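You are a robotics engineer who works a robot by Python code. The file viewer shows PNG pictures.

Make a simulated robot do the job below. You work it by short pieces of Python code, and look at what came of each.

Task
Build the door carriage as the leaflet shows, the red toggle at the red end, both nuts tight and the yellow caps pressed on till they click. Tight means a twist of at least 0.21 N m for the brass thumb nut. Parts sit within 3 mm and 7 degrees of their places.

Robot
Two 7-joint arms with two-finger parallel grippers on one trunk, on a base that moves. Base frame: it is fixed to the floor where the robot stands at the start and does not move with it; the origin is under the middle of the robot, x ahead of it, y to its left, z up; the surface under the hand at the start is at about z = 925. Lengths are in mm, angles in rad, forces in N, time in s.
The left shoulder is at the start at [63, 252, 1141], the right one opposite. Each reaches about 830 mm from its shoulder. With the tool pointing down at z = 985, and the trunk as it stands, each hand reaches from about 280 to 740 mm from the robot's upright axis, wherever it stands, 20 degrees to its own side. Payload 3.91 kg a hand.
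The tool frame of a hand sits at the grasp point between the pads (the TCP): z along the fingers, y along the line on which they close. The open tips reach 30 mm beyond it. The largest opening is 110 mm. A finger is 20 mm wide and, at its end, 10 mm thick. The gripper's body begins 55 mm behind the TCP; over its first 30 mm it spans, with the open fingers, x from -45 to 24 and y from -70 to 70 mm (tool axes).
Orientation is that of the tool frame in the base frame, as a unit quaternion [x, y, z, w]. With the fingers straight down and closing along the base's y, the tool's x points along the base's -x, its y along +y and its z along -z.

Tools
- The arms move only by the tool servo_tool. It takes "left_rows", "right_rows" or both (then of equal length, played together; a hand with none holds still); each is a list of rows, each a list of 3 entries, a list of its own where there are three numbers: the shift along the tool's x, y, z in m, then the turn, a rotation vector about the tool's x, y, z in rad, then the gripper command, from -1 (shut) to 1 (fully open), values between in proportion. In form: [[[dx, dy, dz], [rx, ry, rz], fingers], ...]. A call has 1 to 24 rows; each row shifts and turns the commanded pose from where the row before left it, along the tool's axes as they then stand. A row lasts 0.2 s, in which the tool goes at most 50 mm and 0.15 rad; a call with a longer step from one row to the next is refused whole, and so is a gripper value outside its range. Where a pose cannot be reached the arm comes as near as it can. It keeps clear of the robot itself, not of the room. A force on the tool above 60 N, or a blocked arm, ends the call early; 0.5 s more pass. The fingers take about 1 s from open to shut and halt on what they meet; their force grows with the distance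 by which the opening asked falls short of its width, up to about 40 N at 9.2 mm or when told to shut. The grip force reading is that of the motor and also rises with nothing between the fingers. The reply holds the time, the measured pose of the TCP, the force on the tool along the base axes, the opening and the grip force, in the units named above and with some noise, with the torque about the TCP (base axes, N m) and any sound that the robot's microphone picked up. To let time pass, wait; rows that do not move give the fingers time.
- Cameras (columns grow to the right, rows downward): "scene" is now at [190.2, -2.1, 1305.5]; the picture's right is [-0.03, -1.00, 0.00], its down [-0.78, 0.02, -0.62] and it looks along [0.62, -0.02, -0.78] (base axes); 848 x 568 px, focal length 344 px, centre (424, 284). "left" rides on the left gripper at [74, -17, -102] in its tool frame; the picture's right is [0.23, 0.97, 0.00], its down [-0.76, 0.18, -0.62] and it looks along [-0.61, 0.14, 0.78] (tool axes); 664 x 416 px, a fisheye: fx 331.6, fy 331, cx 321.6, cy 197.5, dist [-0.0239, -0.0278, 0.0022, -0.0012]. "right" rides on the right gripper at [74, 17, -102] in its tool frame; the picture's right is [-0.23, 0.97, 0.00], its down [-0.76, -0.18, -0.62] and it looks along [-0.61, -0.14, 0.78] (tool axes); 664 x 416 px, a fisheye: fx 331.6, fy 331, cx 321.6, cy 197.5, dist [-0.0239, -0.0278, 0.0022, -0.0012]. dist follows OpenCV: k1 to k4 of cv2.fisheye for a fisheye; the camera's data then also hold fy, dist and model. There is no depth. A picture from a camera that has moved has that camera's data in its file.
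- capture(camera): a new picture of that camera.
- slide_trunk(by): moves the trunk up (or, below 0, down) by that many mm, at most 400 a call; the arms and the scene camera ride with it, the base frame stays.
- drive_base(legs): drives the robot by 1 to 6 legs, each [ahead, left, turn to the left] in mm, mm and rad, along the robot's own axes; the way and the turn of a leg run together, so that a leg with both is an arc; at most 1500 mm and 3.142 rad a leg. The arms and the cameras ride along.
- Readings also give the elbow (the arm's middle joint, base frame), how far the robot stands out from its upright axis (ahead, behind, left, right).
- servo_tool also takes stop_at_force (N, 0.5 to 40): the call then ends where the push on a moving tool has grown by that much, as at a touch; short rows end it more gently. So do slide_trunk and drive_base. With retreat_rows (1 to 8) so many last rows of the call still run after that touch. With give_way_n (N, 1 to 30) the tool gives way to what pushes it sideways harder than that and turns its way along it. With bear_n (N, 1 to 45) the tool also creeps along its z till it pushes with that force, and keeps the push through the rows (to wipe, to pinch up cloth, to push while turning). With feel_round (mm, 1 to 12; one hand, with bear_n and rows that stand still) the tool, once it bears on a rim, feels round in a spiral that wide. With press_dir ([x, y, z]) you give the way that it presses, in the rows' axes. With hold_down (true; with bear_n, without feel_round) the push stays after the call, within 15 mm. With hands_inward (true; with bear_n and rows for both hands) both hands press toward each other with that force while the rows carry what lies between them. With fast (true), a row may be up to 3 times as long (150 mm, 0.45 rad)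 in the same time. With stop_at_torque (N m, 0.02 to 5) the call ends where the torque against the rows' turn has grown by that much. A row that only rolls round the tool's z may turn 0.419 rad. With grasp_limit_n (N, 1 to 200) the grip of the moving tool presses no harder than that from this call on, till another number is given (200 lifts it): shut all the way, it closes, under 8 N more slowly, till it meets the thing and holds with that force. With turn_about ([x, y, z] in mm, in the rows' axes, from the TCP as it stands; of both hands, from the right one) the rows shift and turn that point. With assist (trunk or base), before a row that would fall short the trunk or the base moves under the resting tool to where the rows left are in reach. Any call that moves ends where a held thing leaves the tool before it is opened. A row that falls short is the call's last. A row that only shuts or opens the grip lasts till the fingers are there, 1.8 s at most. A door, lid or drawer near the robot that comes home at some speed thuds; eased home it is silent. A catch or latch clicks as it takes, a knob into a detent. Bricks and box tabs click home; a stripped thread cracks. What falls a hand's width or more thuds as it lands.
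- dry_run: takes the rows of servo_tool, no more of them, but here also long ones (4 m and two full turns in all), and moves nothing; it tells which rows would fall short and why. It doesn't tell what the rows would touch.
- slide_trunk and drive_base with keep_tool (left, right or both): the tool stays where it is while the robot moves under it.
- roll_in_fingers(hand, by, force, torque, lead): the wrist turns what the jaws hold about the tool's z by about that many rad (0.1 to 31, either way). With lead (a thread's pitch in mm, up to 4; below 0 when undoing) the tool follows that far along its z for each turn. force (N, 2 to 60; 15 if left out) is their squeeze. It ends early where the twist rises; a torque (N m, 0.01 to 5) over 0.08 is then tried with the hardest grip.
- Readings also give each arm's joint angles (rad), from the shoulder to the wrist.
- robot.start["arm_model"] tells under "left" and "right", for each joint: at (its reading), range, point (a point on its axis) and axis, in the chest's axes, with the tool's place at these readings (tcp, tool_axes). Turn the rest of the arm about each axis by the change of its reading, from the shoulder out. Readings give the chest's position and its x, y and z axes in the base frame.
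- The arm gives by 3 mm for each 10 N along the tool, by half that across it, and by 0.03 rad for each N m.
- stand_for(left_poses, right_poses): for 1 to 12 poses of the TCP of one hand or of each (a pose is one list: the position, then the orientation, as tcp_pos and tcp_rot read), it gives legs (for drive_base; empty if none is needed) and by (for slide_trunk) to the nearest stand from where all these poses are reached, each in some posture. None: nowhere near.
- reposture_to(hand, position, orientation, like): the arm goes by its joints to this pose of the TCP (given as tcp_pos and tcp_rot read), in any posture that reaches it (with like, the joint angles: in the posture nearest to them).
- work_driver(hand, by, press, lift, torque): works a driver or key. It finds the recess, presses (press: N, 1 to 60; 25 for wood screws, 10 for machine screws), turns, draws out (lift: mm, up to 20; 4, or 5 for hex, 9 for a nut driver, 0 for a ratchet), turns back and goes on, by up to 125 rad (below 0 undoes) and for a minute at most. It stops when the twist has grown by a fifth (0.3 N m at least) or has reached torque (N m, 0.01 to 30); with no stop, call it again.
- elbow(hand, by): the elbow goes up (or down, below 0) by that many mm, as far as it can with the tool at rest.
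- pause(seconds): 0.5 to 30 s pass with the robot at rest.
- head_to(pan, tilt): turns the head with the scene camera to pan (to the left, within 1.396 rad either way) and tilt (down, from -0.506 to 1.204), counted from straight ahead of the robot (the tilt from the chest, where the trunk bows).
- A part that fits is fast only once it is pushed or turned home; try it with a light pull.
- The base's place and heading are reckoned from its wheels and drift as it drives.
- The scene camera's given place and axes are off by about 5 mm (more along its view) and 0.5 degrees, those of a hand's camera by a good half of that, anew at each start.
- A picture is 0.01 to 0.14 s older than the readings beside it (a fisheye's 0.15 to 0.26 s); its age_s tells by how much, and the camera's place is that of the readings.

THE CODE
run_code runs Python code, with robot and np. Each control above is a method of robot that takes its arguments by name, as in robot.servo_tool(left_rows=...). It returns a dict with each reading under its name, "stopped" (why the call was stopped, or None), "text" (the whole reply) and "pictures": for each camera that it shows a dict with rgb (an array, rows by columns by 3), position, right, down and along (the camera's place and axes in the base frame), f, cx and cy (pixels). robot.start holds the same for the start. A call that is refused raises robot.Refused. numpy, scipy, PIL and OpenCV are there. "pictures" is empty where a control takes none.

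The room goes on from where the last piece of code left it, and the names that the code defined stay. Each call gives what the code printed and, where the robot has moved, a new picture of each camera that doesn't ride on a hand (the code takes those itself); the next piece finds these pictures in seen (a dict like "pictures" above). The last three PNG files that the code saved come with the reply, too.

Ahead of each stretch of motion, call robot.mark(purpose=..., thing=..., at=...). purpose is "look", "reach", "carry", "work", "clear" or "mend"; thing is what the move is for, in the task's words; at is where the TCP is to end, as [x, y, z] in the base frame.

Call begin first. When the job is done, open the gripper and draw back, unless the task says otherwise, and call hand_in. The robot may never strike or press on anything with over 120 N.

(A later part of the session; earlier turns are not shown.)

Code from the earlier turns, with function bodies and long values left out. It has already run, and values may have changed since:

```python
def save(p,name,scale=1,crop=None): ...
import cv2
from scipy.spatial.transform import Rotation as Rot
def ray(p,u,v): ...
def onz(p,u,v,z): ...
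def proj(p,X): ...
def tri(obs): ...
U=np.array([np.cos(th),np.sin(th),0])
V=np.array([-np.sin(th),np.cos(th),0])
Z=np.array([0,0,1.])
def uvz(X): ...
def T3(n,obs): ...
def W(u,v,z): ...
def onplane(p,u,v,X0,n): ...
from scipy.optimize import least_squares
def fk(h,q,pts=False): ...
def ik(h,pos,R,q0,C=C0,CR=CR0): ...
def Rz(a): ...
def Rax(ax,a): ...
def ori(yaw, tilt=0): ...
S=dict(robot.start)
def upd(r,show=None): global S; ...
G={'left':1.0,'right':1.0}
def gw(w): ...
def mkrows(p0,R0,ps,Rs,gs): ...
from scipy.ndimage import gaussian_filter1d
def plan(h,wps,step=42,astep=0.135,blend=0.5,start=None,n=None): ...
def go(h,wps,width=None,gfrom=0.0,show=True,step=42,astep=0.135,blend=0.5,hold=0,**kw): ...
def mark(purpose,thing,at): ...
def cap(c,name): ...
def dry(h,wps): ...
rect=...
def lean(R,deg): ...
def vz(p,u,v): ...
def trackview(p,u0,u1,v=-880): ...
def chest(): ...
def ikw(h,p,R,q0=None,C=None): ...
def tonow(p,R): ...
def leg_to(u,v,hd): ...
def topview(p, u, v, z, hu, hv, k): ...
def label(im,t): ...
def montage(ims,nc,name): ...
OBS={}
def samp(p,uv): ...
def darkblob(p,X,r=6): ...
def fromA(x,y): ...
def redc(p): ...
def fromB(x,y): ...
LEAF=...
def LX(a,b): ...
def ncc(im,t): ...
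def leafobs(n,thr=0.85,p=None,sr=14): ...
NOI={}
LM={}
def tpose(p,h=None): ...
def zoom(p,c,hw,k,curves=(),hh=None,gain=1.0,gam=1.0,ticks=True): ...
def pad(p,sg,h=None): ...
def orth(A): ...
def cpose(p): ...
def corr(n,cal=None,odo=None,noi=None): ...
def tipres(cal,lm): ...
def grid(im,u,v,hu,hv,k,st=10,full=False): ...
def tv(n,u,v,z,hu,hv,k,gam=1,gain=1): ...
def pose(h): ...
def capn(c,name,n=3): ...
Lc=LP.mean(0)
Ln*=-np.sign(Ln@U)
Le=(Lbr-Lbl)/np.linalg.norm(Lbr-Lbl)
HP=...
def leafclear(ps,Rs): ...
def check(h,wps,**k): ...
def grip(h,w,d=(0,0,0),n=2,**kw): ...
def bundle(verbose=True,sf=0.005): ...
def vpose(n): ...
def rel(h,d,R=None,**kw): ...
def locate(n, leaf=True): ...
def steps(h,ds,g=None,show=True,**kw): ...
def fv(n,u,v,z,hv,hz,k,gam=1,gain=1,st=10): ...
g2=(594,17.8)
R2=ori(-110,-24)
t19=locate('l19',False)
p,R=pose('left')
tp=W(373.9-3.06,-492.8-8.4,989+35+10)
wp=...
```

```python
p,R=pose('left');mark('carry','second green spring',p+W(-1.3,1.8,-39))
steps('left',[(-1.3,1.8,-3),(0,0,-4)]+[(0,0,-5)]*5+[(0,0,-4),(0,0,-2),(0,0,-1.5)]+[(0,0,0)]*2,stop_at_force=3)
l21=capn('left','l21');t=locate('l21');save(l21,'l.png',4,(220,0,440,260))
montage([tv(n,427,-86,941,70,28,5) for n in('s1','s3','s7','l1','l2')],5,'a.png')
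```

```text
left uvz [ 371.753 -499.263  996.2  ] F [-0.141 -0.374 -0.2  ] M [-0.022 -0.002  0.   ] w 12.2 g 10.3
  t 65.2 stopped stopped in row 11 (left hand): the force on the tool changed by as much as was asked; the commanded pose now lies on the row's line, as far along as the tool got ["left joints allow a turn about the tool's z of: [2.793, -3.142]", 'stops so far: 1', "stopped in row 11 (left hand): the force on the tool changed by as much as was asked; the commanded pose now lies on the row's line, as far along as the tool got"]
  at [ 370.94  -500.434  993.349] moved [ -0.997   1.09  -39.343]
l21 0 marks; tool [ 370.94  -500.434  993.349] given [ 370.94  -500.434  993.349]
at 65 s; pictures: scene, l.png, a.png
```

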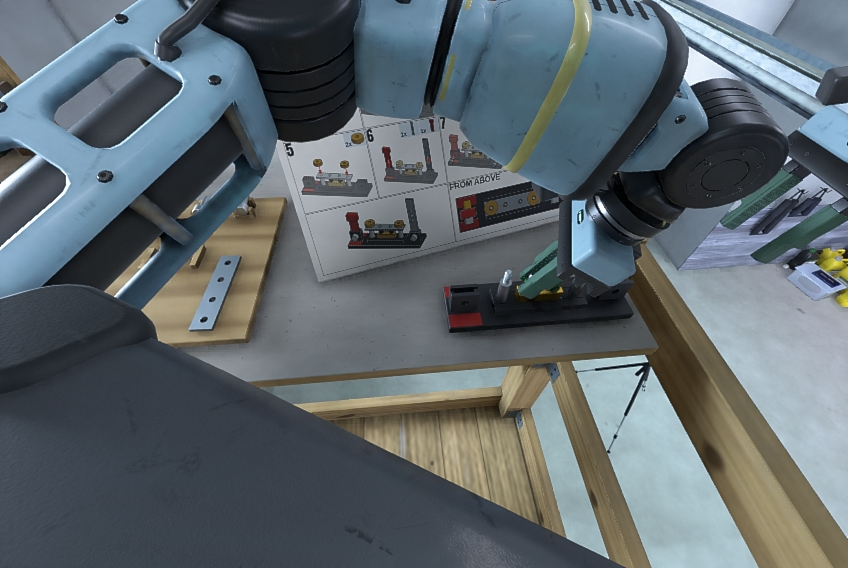

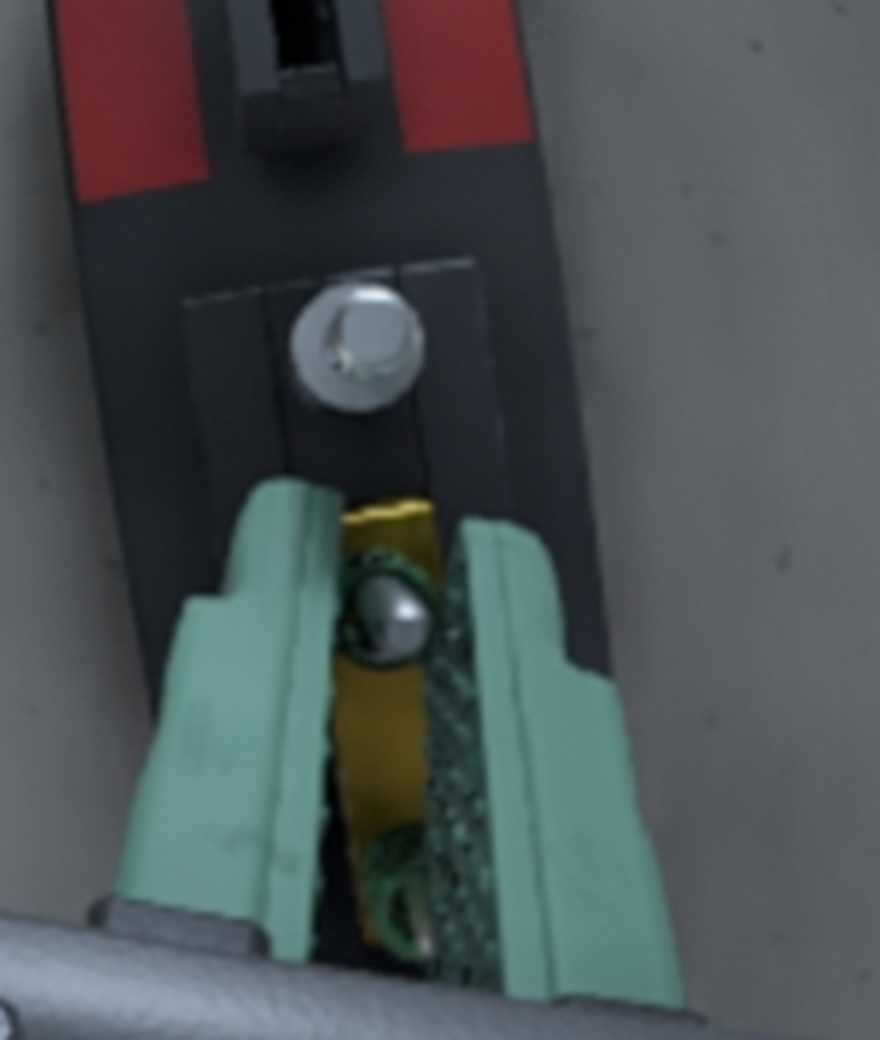

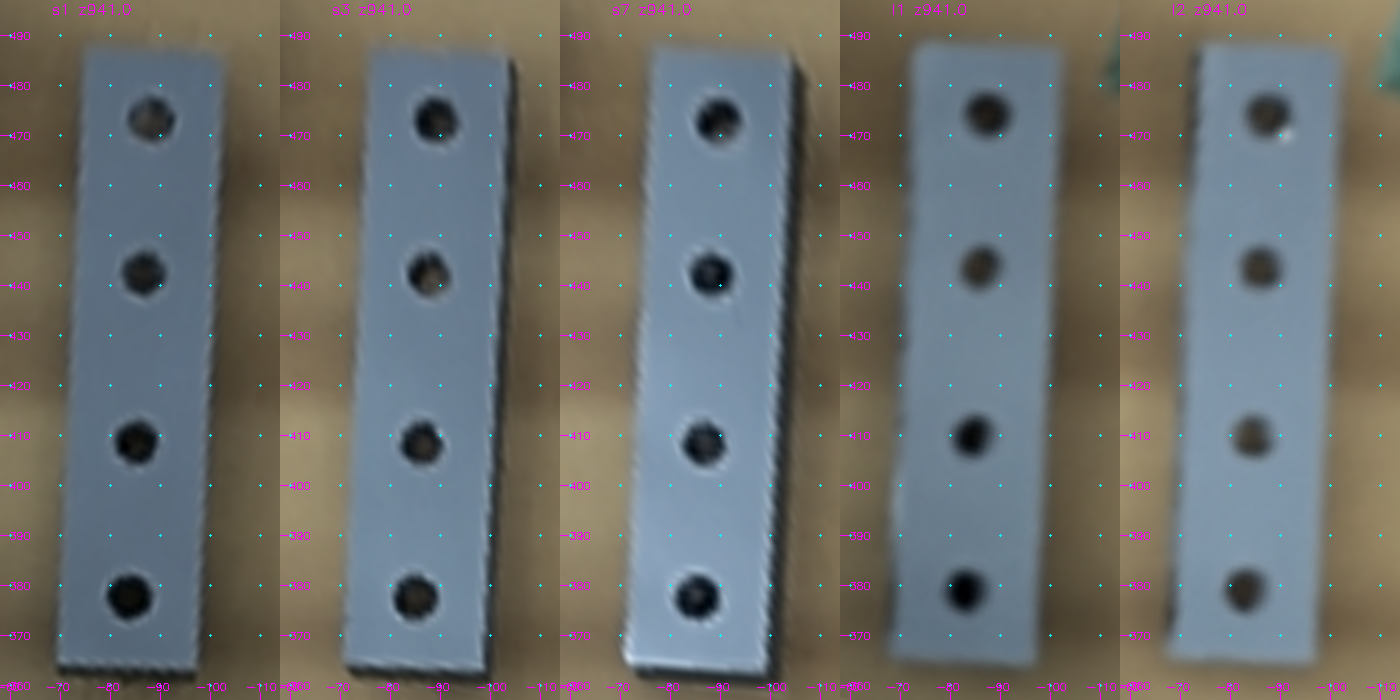

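```python
mark('clear','second green spring',pose('left')[0])
grip('left',24,n=2)
RP=ori(-2.6);tp=W(426.9,-86.1,977)
p,R=pose('left')
wp=[(p+52*Z,None),(W(385,-300,1048),ori(-70,-5)),(W(420,-130,1035),ori(-15)),(tp+25*Z,RP),(tp,RP)]
if check('left',wp):
    mark('reach','steel plate',tp-10*Z)
    go('left',wp,hold=3,width=46,gfrom=0.25,grasp_limit_n=200)
    l22=capn('left','l22');s22=capn('scene','s22');t=locate('l22',False);save(l22,'l.png',2)
    montage([tv('l22',427,-86,940,70,38,6),tv('s22',374,-511,977,35,70,6)],2,'a.png')
```

```text
left uvz [ 371.753 -499.263  996.2  ] F [ 0.433 -0.27   0.   ] M [ 0.011  0.028 -0.04 ] w 24.3 g 0.0
  t 66.0 stopped None ["left joints allow a turn about the tool's z of: [2.793, -3.142]", 'stops so far: 1']
18 rows; leaflet 41 every row is in reach
left uvz [425.96  -85.858 979.   ] F [-0.035 -0.094  0.3  ] M [ 0.029  0.021 -0.04 ] w 46.7 g 0.0
  t 70.2 stopped None ["left joints allow a turn about the tool's z of: [4.189, -1.745]", 'stops so far: 1']
  rows 21 err [-1.283 -0.295 -0.547] [0.205 0.152 0.258]
l22 0 marks; tool [425.617 -86.395 976.453] given [425.617 -86.395 976.453]
at 70 s; pictures: scene, l.png, a.png
```

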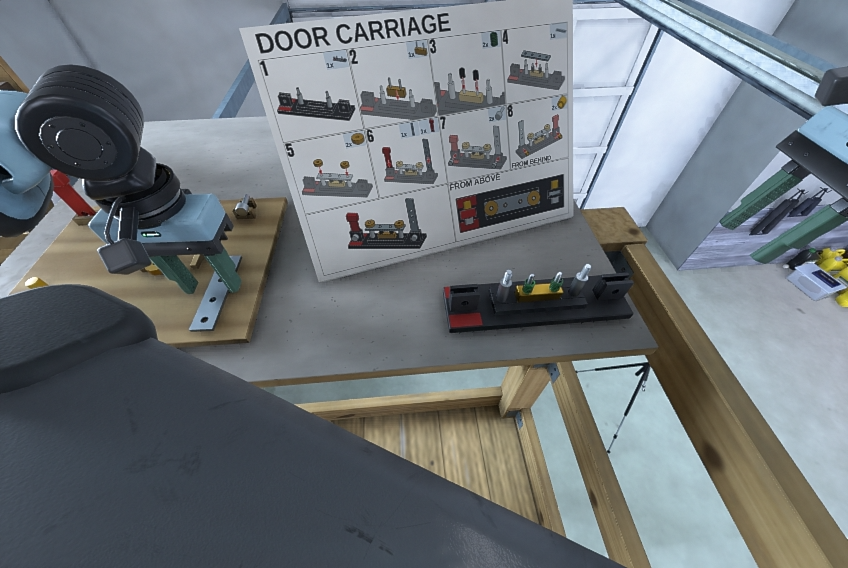

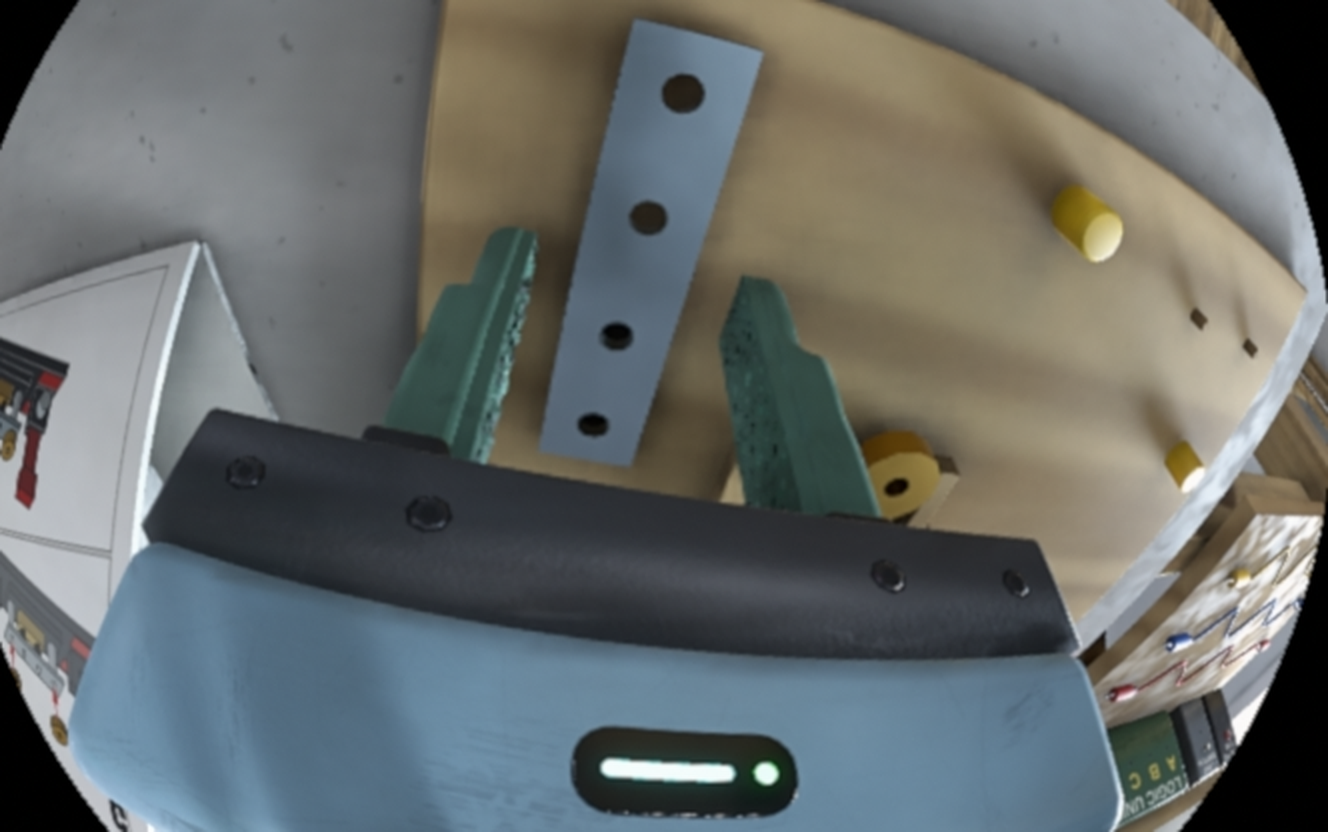

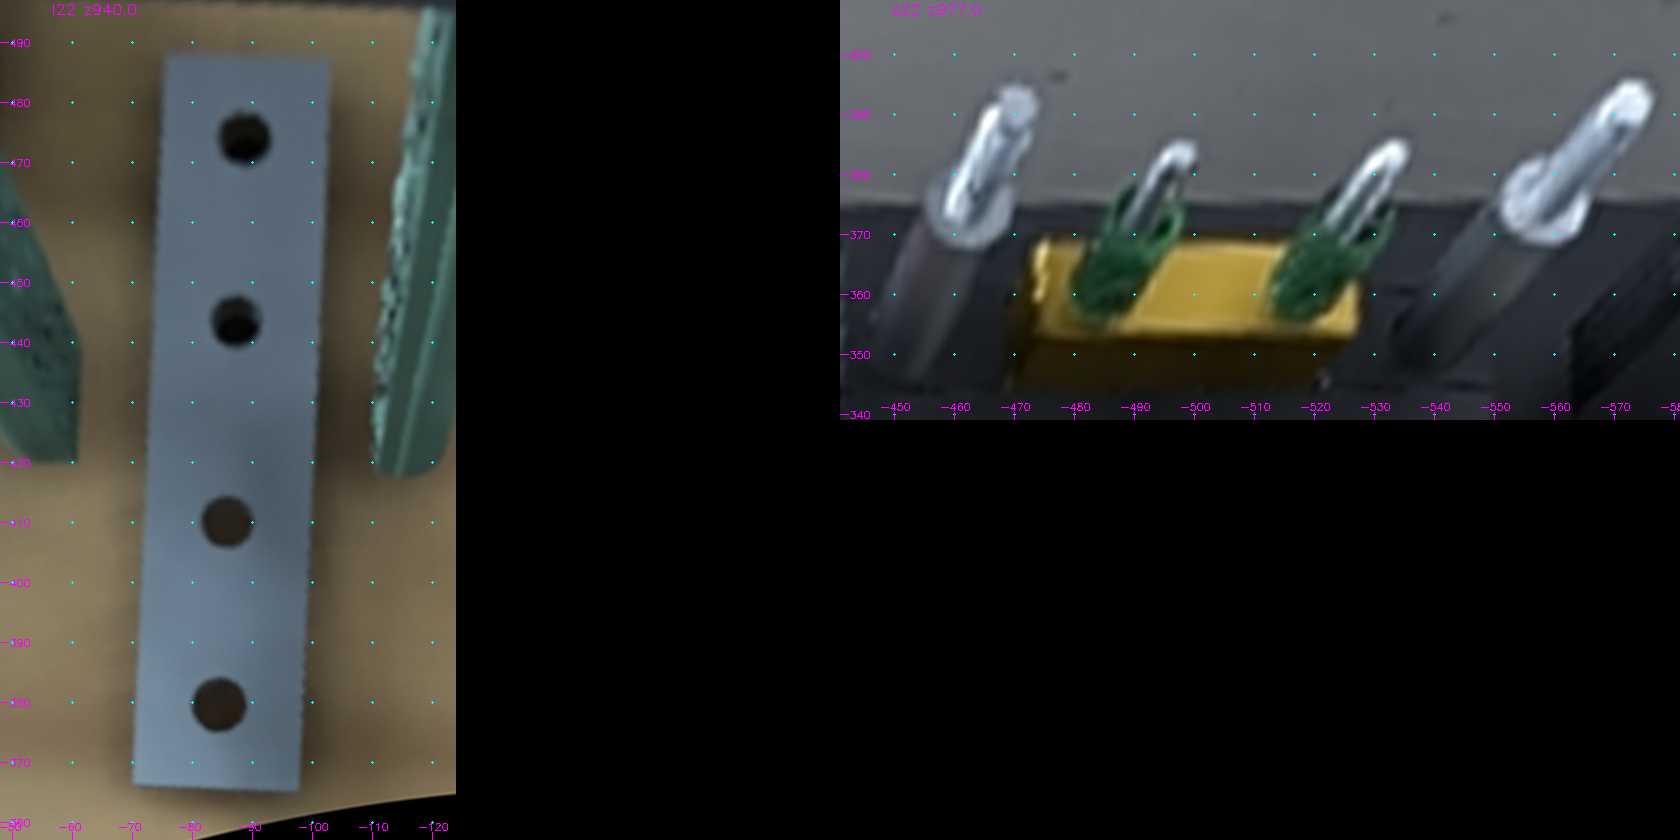

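```python
for lm in('h1','h2','h3','h4'): OBS['l22',lm]=(*darkblob(corr('l22'),LM[lm],6.5),0.25)
OBS['l22','nB']=(*darkblob(corr('l22'),LM['nB']),0.3)
steps('left',[(1.8,-0.1,-4),(0,0,-3),(0,0,-2)]+[(0,0,-1.2)]*6,stop_at_force=3)
```

```text
left uvz [428.278 -84.808 967.6  ] F [0.667 0.069 1.   ] M [0.02  0.025 0.02 ] w 46.7 g 0.0
  t 72.3 stopped stopped in row 8 (left hand): the force on the tool changed by as much as was asked; the commanded pose now lies on the row's line, as far along as the tool got ["left joints allow a turn about the tool's z of: [4.189, -1.745]", 'stops so far: 1', "stopped in row 8 (left hand): the force on the tool changed by as much as was asked; the commanded pose now lies on the row's line, as far along as the tool got"]
  at [427.147 -84.413 967.072] moved [ 1.531  1.982 -9.381]
at 72 s; pictures: scene
```

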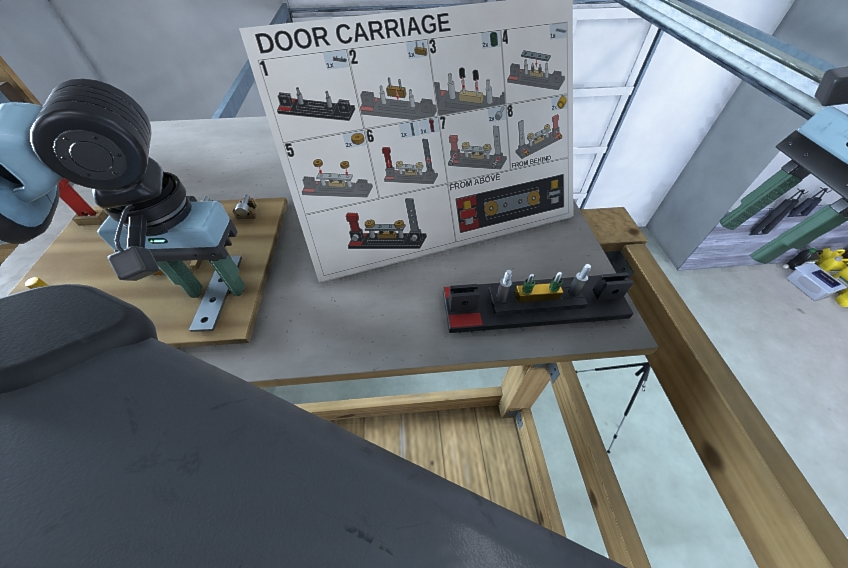

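```python
l23=capn('left','l23')
for lm in('h1','h2','h3','h4'): OBS['l23',lm]=(*darkblob(corr('l23'),LM[lm],6.5),0.25)
grip('left',0,(0,0,0.3),n=3)
l24=capn('left','l24');t24=locate('l24',False)
p,R=pose('left')
tp=W(374.5,-510.3,1037)
wp=[(p+45*Z,None),(W(415,-130,1040),ori(-20)),(W(385,-300,1052),ori(-72)),(tp+16*Z,ori(-90)),(tp,None)]
HP0=HP.copy();HP=np.r_[HP0,[[x,y,30] for x in(-62,62) for y in(-14,14)]]
ok=check('left',wp,blend=0.35);HP=HP0
if 25<S['left_width']<30 and ok:
    mark('carry','steel plate',tp)
    go('left',wp,hold=3,blend=0.35)
    l25=capn('left','l25');s25=capn('scene','s25');t=locate('l25');save(l25,'l.png',2)
    dz=t[2]-t24[2]
    montage([tv('l25',374,-510,940.5+dz,28,80,8),tv('s25',374,-510,940.5+dz,28,80,8),tv('l25',374,-510,997,28,80,8)],1,'b.png')
```

```text
left uvz [428.208 -84.995 967.8  ] F [ 0.327 -0.55   1.5  ] M [ 0.029 -0.064 -0.01 ] w 27.4 g 39.9
  t 73.4 stopped None ["left joints allow a turn about the tool's z of: [4.189, -1.745]", 'stops so far: 1']
l24 0 marks; tool [427.084 -84.573 967.181] given [427.084 -84.573 967.181]
18 rows; leaflet 19 every row is in reach
left uvz [ 371.329 -511.178 1037.8  ] F [ 0.187 -0.07  -0.8  ] M [-0.037  0.014  0.03 ] w 27.4 g 40.0
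  t 77.7 stopped None ["left joints allow a turn about the tool's z of: [3.316, -3.142]", 'stops so far: 1']
  rows 21 err [-3.827 -2.135 -0.569] [-0.486 -0.006 -0.291]
l25 0 marks; tool [ 370.673 -512.435 1036.431] given [ 370.673 -512.435 1036.431]
at 78 s; pictures: scene, l.png, b.png
```

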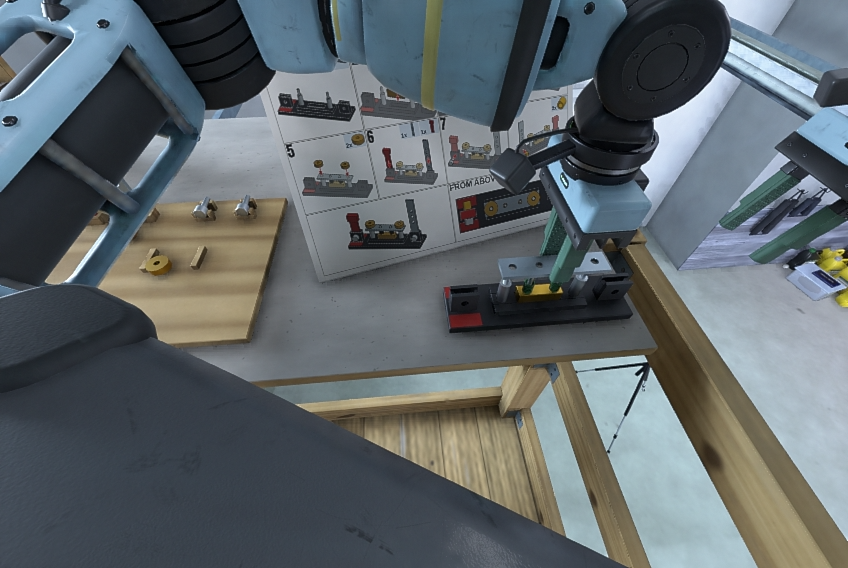

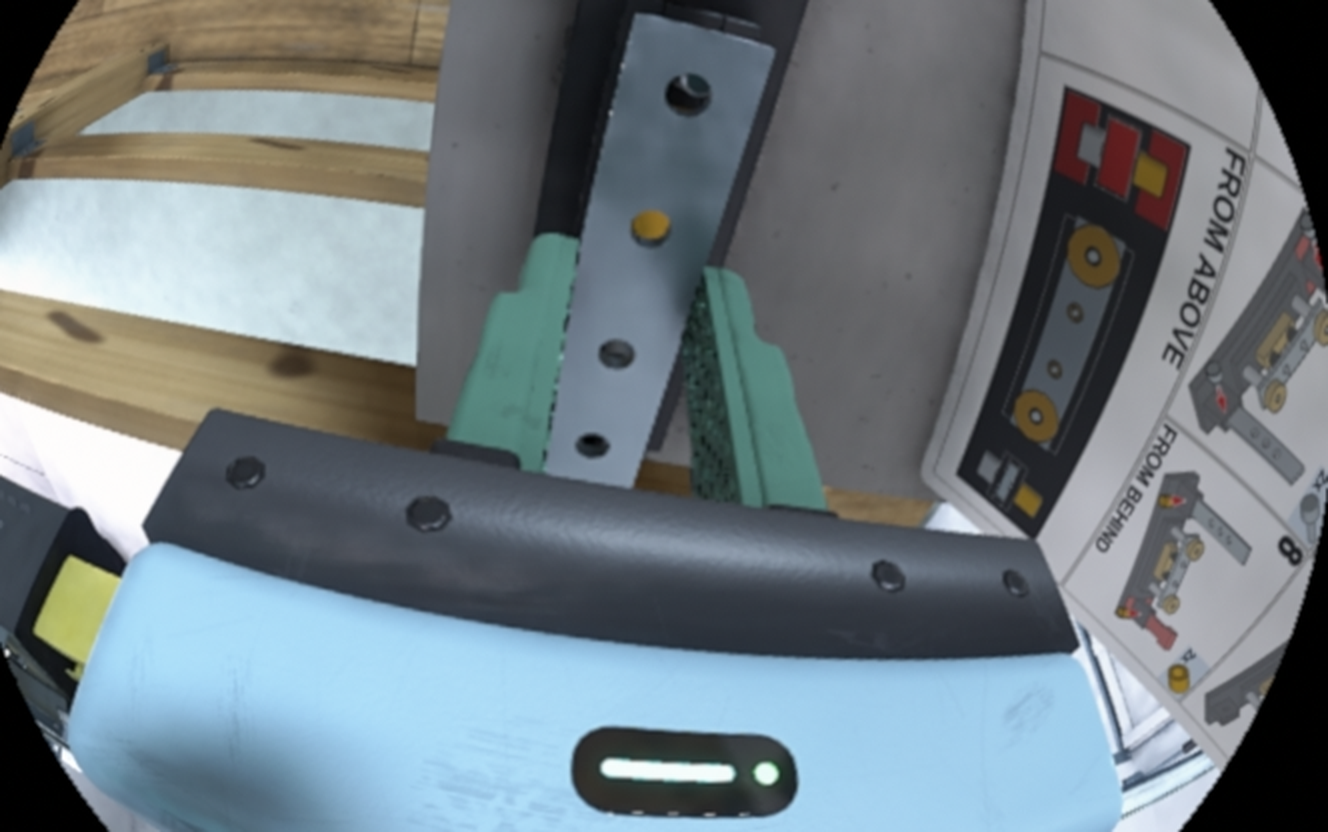

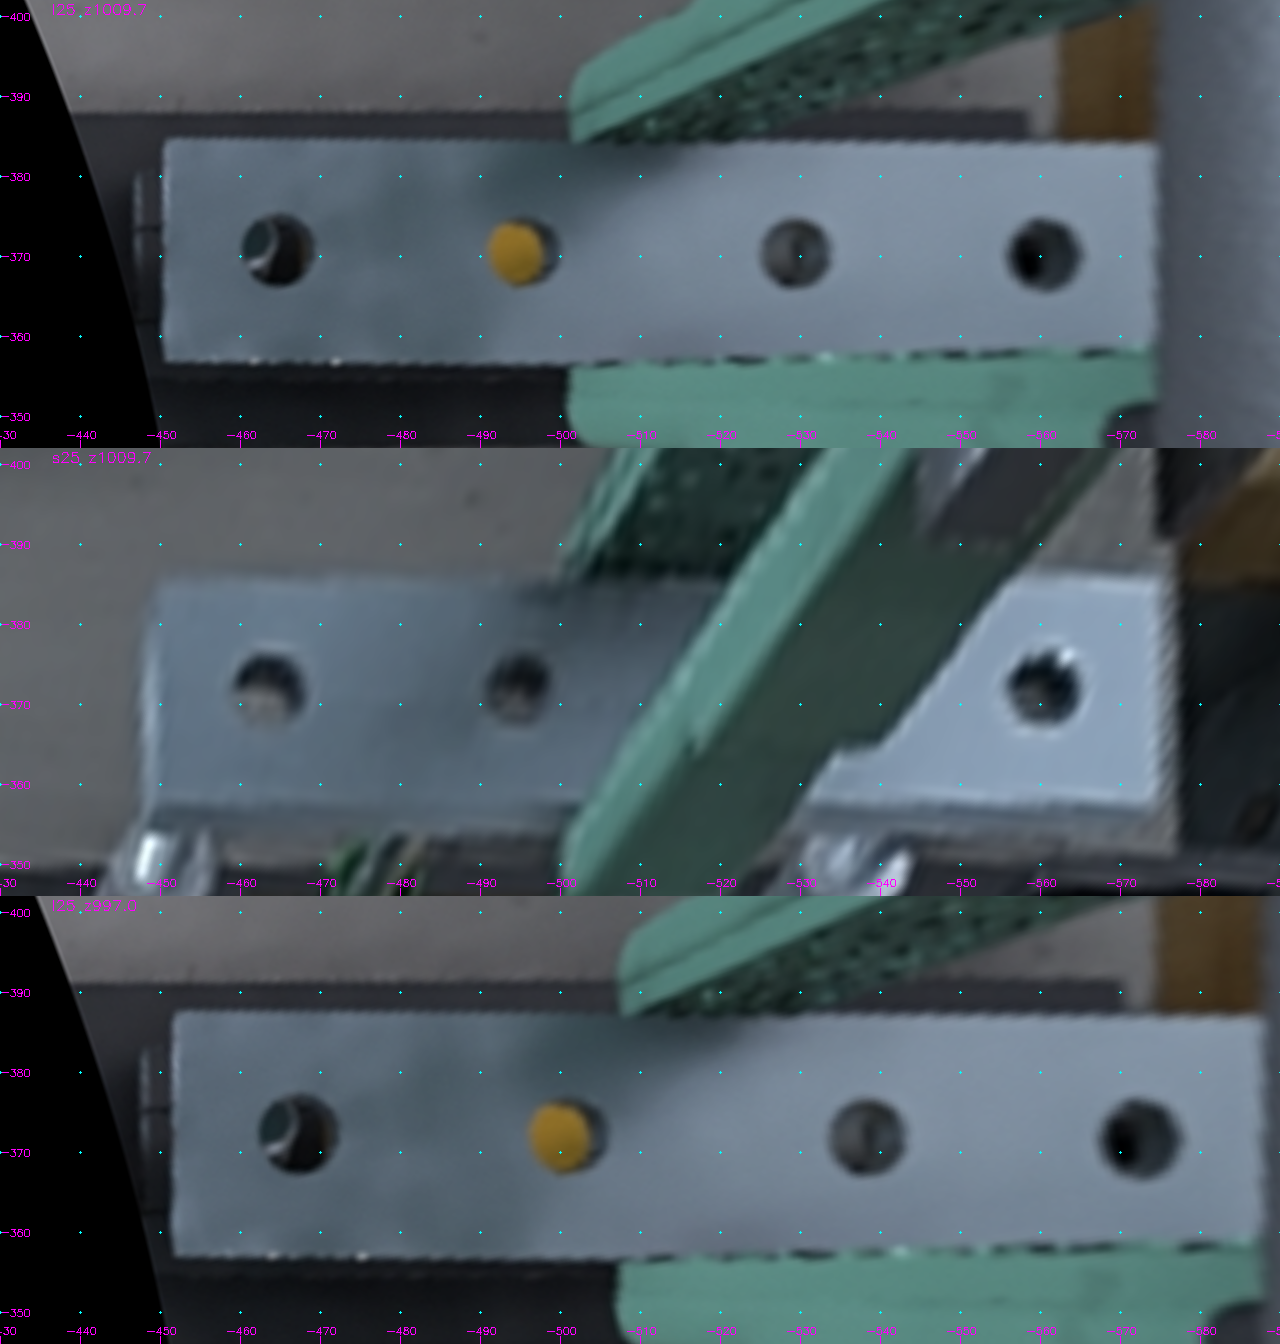

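```python
Ld=np.cross(Le,Ln);Ld*=-np.sign(Ld[2])
def leafobs(n,thr=0.9,p=None,sr=6):
    p=p or corr(n);out=[];ref=corr('s3')
    for lm in LEAF:
        if ('s3',lm) not in OBS: continue
        X=onplane(ref,*OBS['s3',lm][:2],Lc,Ln);h=18;k=2
        g=lambda im:cv2.GaussianBlur(im.astype(np.float32),(0,0),2.5)
        t=g(rect(ref,X-h*Le-h*Ld,Le,Ld,2*h,2*h,k));raw=rect(p,X-(h+sr)*(Le+Ld),Le,Ld,2*(h+sr),2*(h+sr),k)
        i,j,c=ncc(g(raw),t);OBS.pop((n,lm),None)
        if c>max(thr,.965) and raw[int(j):int(j)+2*h*k,int(i):int(i)+2*h*k].sum(2).min()>8:
            OBS[n,lm]=(*proj(p,X+(i/k-sr)*Le+(j/k-sr)*Ld)[0],0.3);out.append(lm)
    return out
for n in('l9','l10','l13','l16','l17','l20','l21','l22','l23','l25','s14','s18','s22','s25'):
    NOI.pop(n,None);print(n,leafobs(n))
def edgefit(p,pts,nrm,sr=2.5,sign=0):
    # offset (mm) of the strongest colour edge along nrm for each model point
    ts=np.arange(-sr,sr+.01,0.1);X=pts[:,None,:]+ts[None,:,None]*nrm[:,None,:]
    c=samp(p,proj(p,X.reshape(-1,3)).reshape(len(pts),-1,2));d=gaussian_filter1d(c,3,axis=1,order=1,mode='nearest')
    g=np.linalg.norm(d,axis=2) if not sign else sign*d.sum(2);i=g.argmax(1)
    return ts[i],g.max(1)*(i>0)*(i<len(ts)-1)
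def fitcircle(n,c,r,ax=(U,V),ang=(0,360),sr=2,free=True,show=True):
    p=corr(n) if isinstance(n,str) else n;c=W(*c);a=np.radians(np.linspace(*ang,48));N=np.outer(np.cos(a),ax[0])+np.outer(np.sin(a),ax[1])
    for it in range(3):
        o,w=edgefit(p,c+r*N,N,sr if it==0 else 1.0);w=np.minimum(w/(np.median(w)+1e-6),1);A=np.c_[np.cos(a),np.sin(a),np.ones(len(a))*free]
        s_=least_squares(lambda x:w*(A@x-o),np.zeros(3),loss='cauchy',f_scale=.2);x=s_.x;c=c+x[0]*ax[0]+x[1]*ax[1];r+=x[2]
    if show: print(n if isinstance(n,str) else '','circle',uvz(c).round(2),'r %.2f'%r,'res %.2f'%np.median(abs(s_.fun)))
    return c,r
def fitline(n,a,b,nrm,sr=2.5,sign=0,show=True):
    p=corr(n) if isinstance(n,str) else n;t=np.linspace(0,1,40);pts=W(*a)+np.outer(t,W(*b)-W(*a));N=np.tile(W(*nrm),(40,1))
    o,w=edgefit(p,pts,N,sr,sign);w=np.minimum(w/(np.median(w)+1e-6),1)
    s_=least_squares(lambda x:w*(x[0]*(1-t)+x[1]*t-o),[np.median(o)]*2,loss='cauchy',f_scale=.2);A_=np.array(a)+s_.x[0]*np.array(nrm);B_=np.array(b)+s_.x[1]*np.array(nrm)
    if show: print(n if isinstance(n,str) else '','line',A_.round(2),B_.round(2),'res %.2f'%np.median(abs(s_.fun)))
    return A_,B_
for n in('l20','l21'):
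    c,r_=fitcircle(n,(374,-462.3,977),7);OBS[n,'shL']=(*proj(corr(n),c)[0],0.3)
for n in('l10','l13','l17'):
    c,r_=fitcircle(n,(374.3,-462.5,997),3.7,ang=(200,380));OBS[n,'stL']=(*proj(corr(n),c)[0],0.6)
OBS.pop(('l9','shL'))
for n in('s14','s18','s22','s25'):
    OBS[n,'nB']=(*darkblob(corr(n),LM['nB']),0.3)
bundle()
```

```text
l9 ['Lf3', 'Lf4', 'Lf5', 'Lf8', 'Lf9', 'Lf15']
l10 ['Lf3', 'Lf4', 'Lf9', 'Lf15']
l13 ['Lf3', 'Lf4', 'Lf9', 'Lf15']
l16 ['Lf3', 'Lf4', 'Lf5', 'Lf9', 'Lf15']
l17 ['Lf4', 'Lf5', 'Lf9', 'Lf15']
l20 ['Lf3', 'Lf4', 'Lf5', 'Lf8', 'Lf9', 'Lf15']
l21 ['Lf4', 'Lf5', 'Lf15']
l22 ['Lf1', 'Lf6']
l23 []
l25 ['Lf3', 'Lf4', 'Lf5', 'Lf9', 'Lf15']
s14 ['Lf1', 'Lf2', 'Lf3', 'Lf4', 'Lf5', 'Lf6', 'Lf7', 'Lf8', 'Lf9', 'Lf10', 'Lf11', 'Lf12', 'Lf13', 'Lf14', 'Lf15', 'Lf16']
s18 ['Lf1', 'Lf2', 'Lf3', 'Lf4', 'Lf5', 'Lf6', 'Lf7', 'Lf8', 'Lf9', 'Lf10', 'Lf11', 'Lf12', 'Lf13', 'Lf14', 'Lf15', 'Lf16']
s22 ['Lf1', 'Lf2', 'Lf3', 'Lf4', 'Lf5', 'Lf6', 'Lf7', 'Lf8', 'Lf9', 'Lf10', 'Lf11', 'Lf12', 'Lf13', 'Lf14', 'Lf15', 'Lf16']
s25 ['Lf1', 'Lf2', 'Lf3', 'Lf4', 'Lf6', 'Lf7', 'Lf8', 'Lf10', 'Lf15', 'Lf16']
l20 circle [ 374.38 -461.76  977.  ] r 7.06 res 0.05
l21 circle [ 374.97 -462.54  977.  ] r 6.93 res 0.06
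l10 circle [ 374.63 -462.54  997.  ] r 4.05 res 0.07
l13 circle [ 374.6 -461.7  997. ] r 4.00 res 0.01
l17 circle [ 374.02 -463.22  997.  ] r 3.97 res 0.01
cost 82.1
scene [4.399 5.445 0.299] [-0.02  -0.059  0.337] f% -0.16 +- [0.564 0.827 1.334] 0.27
left [ 1.304  1.726 -2.058] [-0.036  0.43  -0.049] f% -0.2 +- [0.285 0.32  0.635] 0.14
right [-0.272  2.083  2.219] [ 0.037 -0.167 -0.019] f% -0.01 +- [0.494 0.496 0.836] 0.23
l1 13 rms 0.11 worst h2 0.21 [-0.75  0.05 -0.28] [0.4 1.2 0.4]
l10 5 rms 0.13 worst stL 0.19 [-0.3   0.01 -0.61] [-0.2  0.6  0.4]
l11 3 rms 0.13 worst Lf3 0.16 [ 0.24  0.34 -0.42] [0.7 0.3 0. ]
l12 4 rms 0.13 worst Lf3 0.20 [ 0.08 -0.98 -0.6 ] [ 0.3  0.6 -0.9]
l13 5 rms 0.11 worst Lf4 0.13 [-0.28 -0.82 -0.51] [-0.5  0.4 -0.7]
l14 2 rms 0.06 worst nB 0.07 [ 0.41  0.79 -0.03] [ 0.2 -0.1  0.6]
l16 5 rms 0.09 worst Lf4 0.11 [1.2  0.69 0.09] [ 0.2 -0.7  1.2]
l17 5 rms 0.14 worst stL 0.18 [-0.04  0.81  0.87] [ 0.  -0.9 -0.5]
l18 1 rms 0.05 worst nA 0.05 [-0.3  -0.73 -0.14] [-0.4  0.1  0.1]
l2 13 rms 0.11 worst h3 0.20 [-0.13  0.1   0.31] [-0.1  0.2  0.3]
l20 7 rms 0.14 worst Lf9 0.26 [ 0.13 -0.7  -0.17] [-0.2  0.3 -0. ]
l21 4 rms 0.13 worst Lf15 0.13 [-0.74 -0.06  1.11] [-0.4 -0.5  0.9]
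l22 7 rms 0.11 worst h1 0.15 [-0.53  0.33  0.63] [ 0.2 -0.2  0.1]
l23 4 rms 0.32 worst h3 0.48 [-0.11 -0.6  -0.64] [-0.3  0.3 -1.8]
l25 5 rms 0.08 worst Lf15 0.11 [0.25 0.75 0.71] [ 0.  -0.7  0.5]
l3 2 rms 0.08 worst nB 0.08 [0.86 1.08 1.21] [-2.8  0.3  9.6]
l4 2 rms 0.04 worst nA 0.04 [ 0.01 -0.07  0.02] [ 0.  -0.1 -0.2]
l5 2 rms 0.08 worst nA 0.11 [1.04 0.32 0.54] [ 0.1 -1.1  0.5]
l7 1 rms 0.05 worst nA 0.05 [-0.33 -0.41 -0.05] [-0.2  0.2 -0.3]
l9 6 rms 0.14 worst Lf8 0.26 [ 0.52 -0.35 -0.43] [-0.8 -0.3  0.4]
r0 10 rms 0.20 worst Lf3 0.50 [-0.25  0.74 -0.32] [ 0.7  0.3 -0.8]
r1 8 rms 0.48 worst shL 0.91 [2.04 1.93 0.81] [ 6.   0.4 12.4]
r3 6 rms 0.31 worst shR 0.60 [-0.62 -0.4  -1.29] [-1.   1.   1.8]
s1 27 rms 0.16 worst stL 0.56 [ 0.11 -0.13 -0.04] [-0.7  0.  -0.3]
s14 17 rms 0.07 worst Lf3 0.14 [-0.02  0.02  0.01] [0.  0.  0.1]
s18 17 rms 0.08 worst nB 0.15 [0.01 0.02 0.01] [-0.  -0.   0.2]
s2 23 rms 0.22 worst stL 0.73 [-0.   -0.03  0.01] [-0.1  0.  -0.3]
s22 17 rms 0.81 worst nB 3.30 [-0.14 -0.03  0.11] [ 1.   0.  -0.3]
s25 11 rms 0.10 worst Lf7 0.14 [-0.01  0.03 -0.  ] [0.1 0.1 0.1]
s3 29 rms 0.16 worst shL 0.50 [ 0.    0.02 -0.02] [-0.1  0.   0.2]
s7 29 rms 0.27 worst stL 0.86 [ 0.    0.03 -0.09] [-0.1 -0.1  0.3]
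h1 [474.8 -88.2 939.6] [0.4 0.4 0.7]
h2 [443.8 -86.7 939.5] [0.4 0.4 0.7]
h3 [410.1 -85.4 939.3] [0.4 0.4 0.7]
h4 [378.9 -83.9 939.2] [0.4 0.4 0.7]
nA [547.6  83.7 950. ] [0.5 0.4 0.7]
nB [474.8   5.9 949.5] [0.4 0.4 0.6]
pkFL [ 354.8 -450.8  944.3] [1.1 0.7 1.5]
pkFR [ 355.3 -570.3  944.7] [0.8 0.7 1.1]
red [ 351.8 -412.7  934.7] [0.5 0.4 0.9]
shL [ 374.5 -462.4  977.2] [0.4 0.4 0.8]
shR [ 375.4 -559.1  976.5] [0.8 0.6 1. ]
stL [ 374.4 -461.9  997.5] [0.4 0.4 0.9]
stR [ 375.9 -558.7  997. ] [0.8 0.6 1. ]
at 78 s; pictures: none, as the robot has not moved
```

```python
OBS.pop(('s22','nB'))
for n in('l9','l16'):
    fitline(n,(407.5,-460,935.5),(407.5,-530,935.5),(1,0,0));fitline(n,(341.5,-460,935.5),(341.5,-560,935.5),(1,0,0))
fitline('l25',(407.5,-450,935.5),(407.5,-520,935.5),(1,0,0));fitline('l25',(407.5,-585,935.5),(407.5,-620,935.5),(1,0,0));fitline('l25',(341.5,-450,935.5),(341.5,-525,935.5),(1,0,0))
for n in('l20','l21'):
    fitline(n,(407.5,-415,935.5),(407.5,-490,935.5),(1,0,0));fitline(n,(341.5,-415,935.5),(341.5,-490,935.5),(1,0,0))
for n in('s7','s14','s18','s22'):
    fitline(n,(334,-392,935.5),(334,-615,935.5),(1,0,0),sr=3,sign=-1);fitline(n,(343,-433,935.5),(359,-433,935.5),(0,1,0))
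for v_,r_ in((-464,4.5),(-495,4.3),(-529,4.3),(-560,4.5)): fitcircle('l25',(370.8,v_,1010.3),r_)
t,R=vpose('l25');print(uvz(t),np.degrees(uvz(Rot.from_matrix(R@ori(-90).T).as_rotvec())))
t_,R_=cpose(l24);print(np.degrees(uvz(Rot.from_matrix(R_@RP.T).as_rotvec())))
montage([tv('l25',374,-464,997,12,12,25,.7,1.2),tv('s25',374,-464,997,12,12,25,.7,1.2)],2,'a.png')
```

```text
l9 line [ 407.76 -460.    935.5 ] [ 407.94 -530.    935.5 ] res 0.06
l9 line [ 340.78 -460.    935.5 ] [ 341.11 -560.    935.5 ] res 0.10
l16 line [ 407.7 -460.   935.5] [ 407.89 -530.    935.5 ] res 0.05
l16 line [ 340.73 -460.    935.5 ] [ 341.2 -560.   935.5] res 0.07
l25 line [ 407.71 -450.    935.5 ] [ 407.96 -520.    935.5 ] res 0.06
l25 line [ 408.58 -585.    935.5 ] [ 408.14 -620.    935.5 ] res 0.15
l25 line [ 340.58 -450.    935.5 ] [ 341.23 -525.    935.5 ] res 0.11
l20 line [ 407.64 -415.    935.5 ] [ 407.95 -490.    935.5 ] res 0.15
l20 line [ 340.65 -415.    935.5 ] [ 340.97 -490.    935.5 ] res 0.09
l21 line [ 407.78 -415.    935.5 ] [ 407.86 -490.    935.5 ] res 0.09
l21 line [ 340.92 -415.    935.5 ] [ 341.24 -490.    935.5 ] res 0.08
s7 line [ 333.99 -392.    935.5 ] [ 335.12 -615.    935.5 ] res 0.18
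s7 line [ 343.  -432.6  935.5] [ 359.   -432.55  935.5 ] res 0.20
s14 line [ 334.08 -392.    935.5 ] [ 335.08 -615.    935.5 ] res 0.22
s14 line [ 343.   -432.44  935.5 ] [ 359.   -432.87  935.5 ] res 0.24
s18 line [ 334.27 -392.    935.5 ] [ 334.92 -615.    935.5 ] res 0.18
s18 line [ 343.   -432.45  935.5 ] [ 359.   -432.96  935.5 ] res 0.21
s22 line [ 334.13 -392.    935.5 ] [ 334.78 -615.    935.5 ] res 0.23
s22 line [ 343.   -432.16  935.5 ] [ 359.   -432.69  935.5 ] res 0.20
l25 circle [ 371.34 -463.58 1010.3 ] r 4.55 res 0.01
l25 circle [ 371.07 -494.68 1010.3 ] r 4.39 res 0.09
l25 circle [ 370.82 -528.85 1010.3 ] r 4.38 res 0.02
l25 circle [ 370.59 -560.35 1010.3 ] r 4.43 res 0.09
[ 371.031 -511.671 1037.145] [-0.484 -0.047 -0.261]
[0.104 0.112 0.403]
at 78 s; pictures: a.png
```

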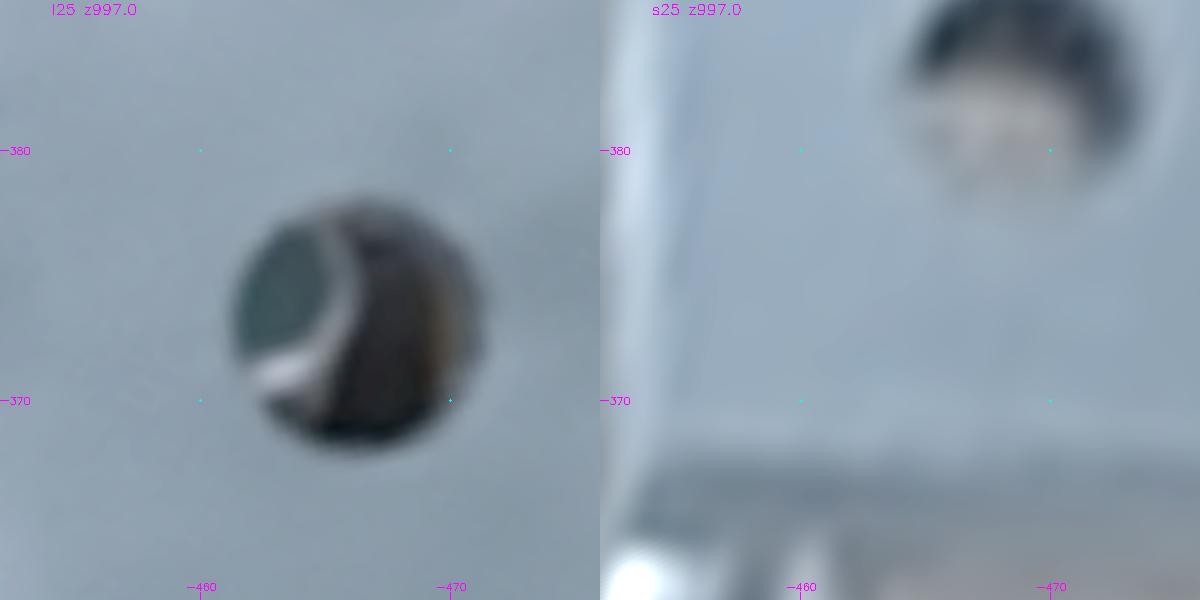

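```python
def adj(h,d,rot=(0,0,0),n=2,hold=3,**kw):
    p,R=pose(h);fr=np.arange(1,n+1)/n
    rows=mkrows(p,R,[p+W(*d)*f for f in fr],[Rot.from_rotvec(np.radians(W(*rot))*f).as_matrix()@R for f in fr],[G[h]]*n)+[[[0,0,0],[0,0,0],G[h]]]*hold
    return upd(robot.servo_tool(**{h+'_rows':rows},**kw),[h])
mark('carry','steel plate',W(374.5,-510.5,1007))
adj('left',(3.5,1.05,-7.5),(0.55,0.1,0.65))
l26=capn('left','l26');t=locate('l26');s26=capn('scene','s26')
zt=t[2]-26.5
for v_,r_ in((-462.3,4.5),(-493.3,4.4),(-527.3,4.4),(-558.3,4.5)): fitcircle('l26',(374.4,v_,zt),r_)
fitline('l26',(407.5,-450,935.5),(407.5,-520,935.5),(1,0,0));fitline('l26',(341.5,-450,935.5),(341.5,-525,935.5),(1,0,0))
montage([tv('l26',374,-464,997,12,12,25,.7,1.2),tv('l26',374,-464,zt,12,12,25,.7,1.2)],2,'a.png')
```

```text
left uvz [ 377.473 -511.033 1030.7  ] F [-0.129 -0.058 -1.2  ] M [-0.004 -0.009  0.   ] w 27.4 g 39.7
  t 78.8 stopped None ["left joints allow a turn about the tool's z of: [3.142, -3.142]", 'stops so far: 1']
l26 4 marks; tool [ 375.941 -510.423 1029.665] given [ 376.453 -511.095 1028.438]
l26 circle [ 375.84 -462.06 1003.17] r 4.58 res 0.02
l26 circle [ 375.86 -493.   1003.17] r 4.36 res 0.01
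l26 circle [ 375.86 -526.81 1003.17] r 4.31 res 0.03
l26 circle [ 375.92 -557.6  1003.17] r 4.44 res 0.07
l26 line [ 405.71 -450.    935.5 ] [ 405.74 -520.    935.5 ] res 0.08
l26 line [ 340.82 -450.    935.5 ] [ 341.29 -525.    935.5 ] res 0.08
at 79 s; pictures: scene, a.png
```

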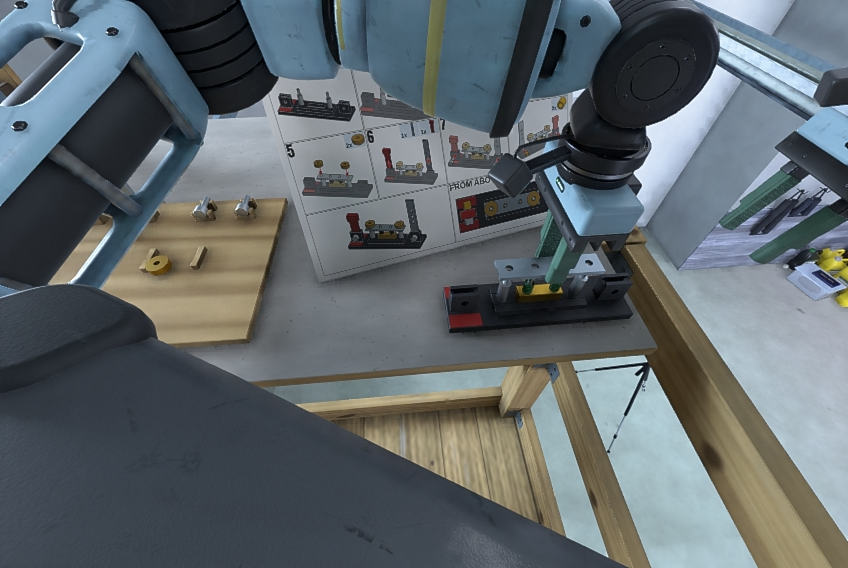

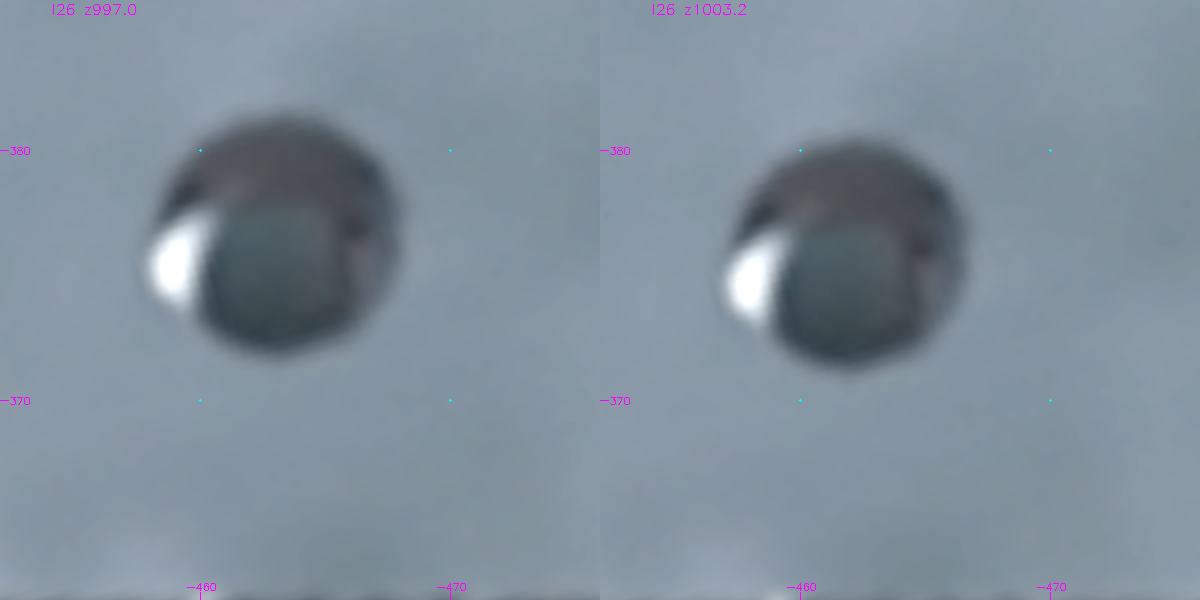

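```python
p,R=pose('left');Rn=Rz(np.radians(0.15))@R
zs=np.cumsum([-1,-1.5,-1.5,-2,-2.5,-3,-3,-3,-3,-2.5,-2,-1.5,0,0])
rows=mkrows(p,R,[p+W(-1.1,-0.2,z) for z in zs],[Rn]*len(zs),[G['left']]*len(zs))
upd(robot.servo_tool(left_rows=rows,stop_at_force=6),['left'])
l27=capn('left','l27');t=locate('l27');s27=capn('scene','s27');save(l27,'l.png',4,(220,0,440,260))
```

```text
left uvz [ 376.059 -509.966 1009.5  ] F [-0.831 -0.221 -0.7  ] M [-0.091  0.013  0.02 ] w 27.4 g 40.1
  t 81.8 stopped stopped in row 13 (left hand): the force on the tool changed by as much as was asked; the commanded pose now lies on the row's line, as far along as the tool got ["left joints allow a turn about the tool's z of: [3.316, -3.142]", 'stops so far: 1', "stopped in row 13 (left hand): the force on the tool changed by as much as was asked; the commanded pose now lies on the row's line, as far along as the tool got"]
l27 4 marks; tool [ 374.719 -510.427 1008.622] given [ 375.104 -510.065 1008.3  ]
at 82 s; pictures: scene, l.png
```

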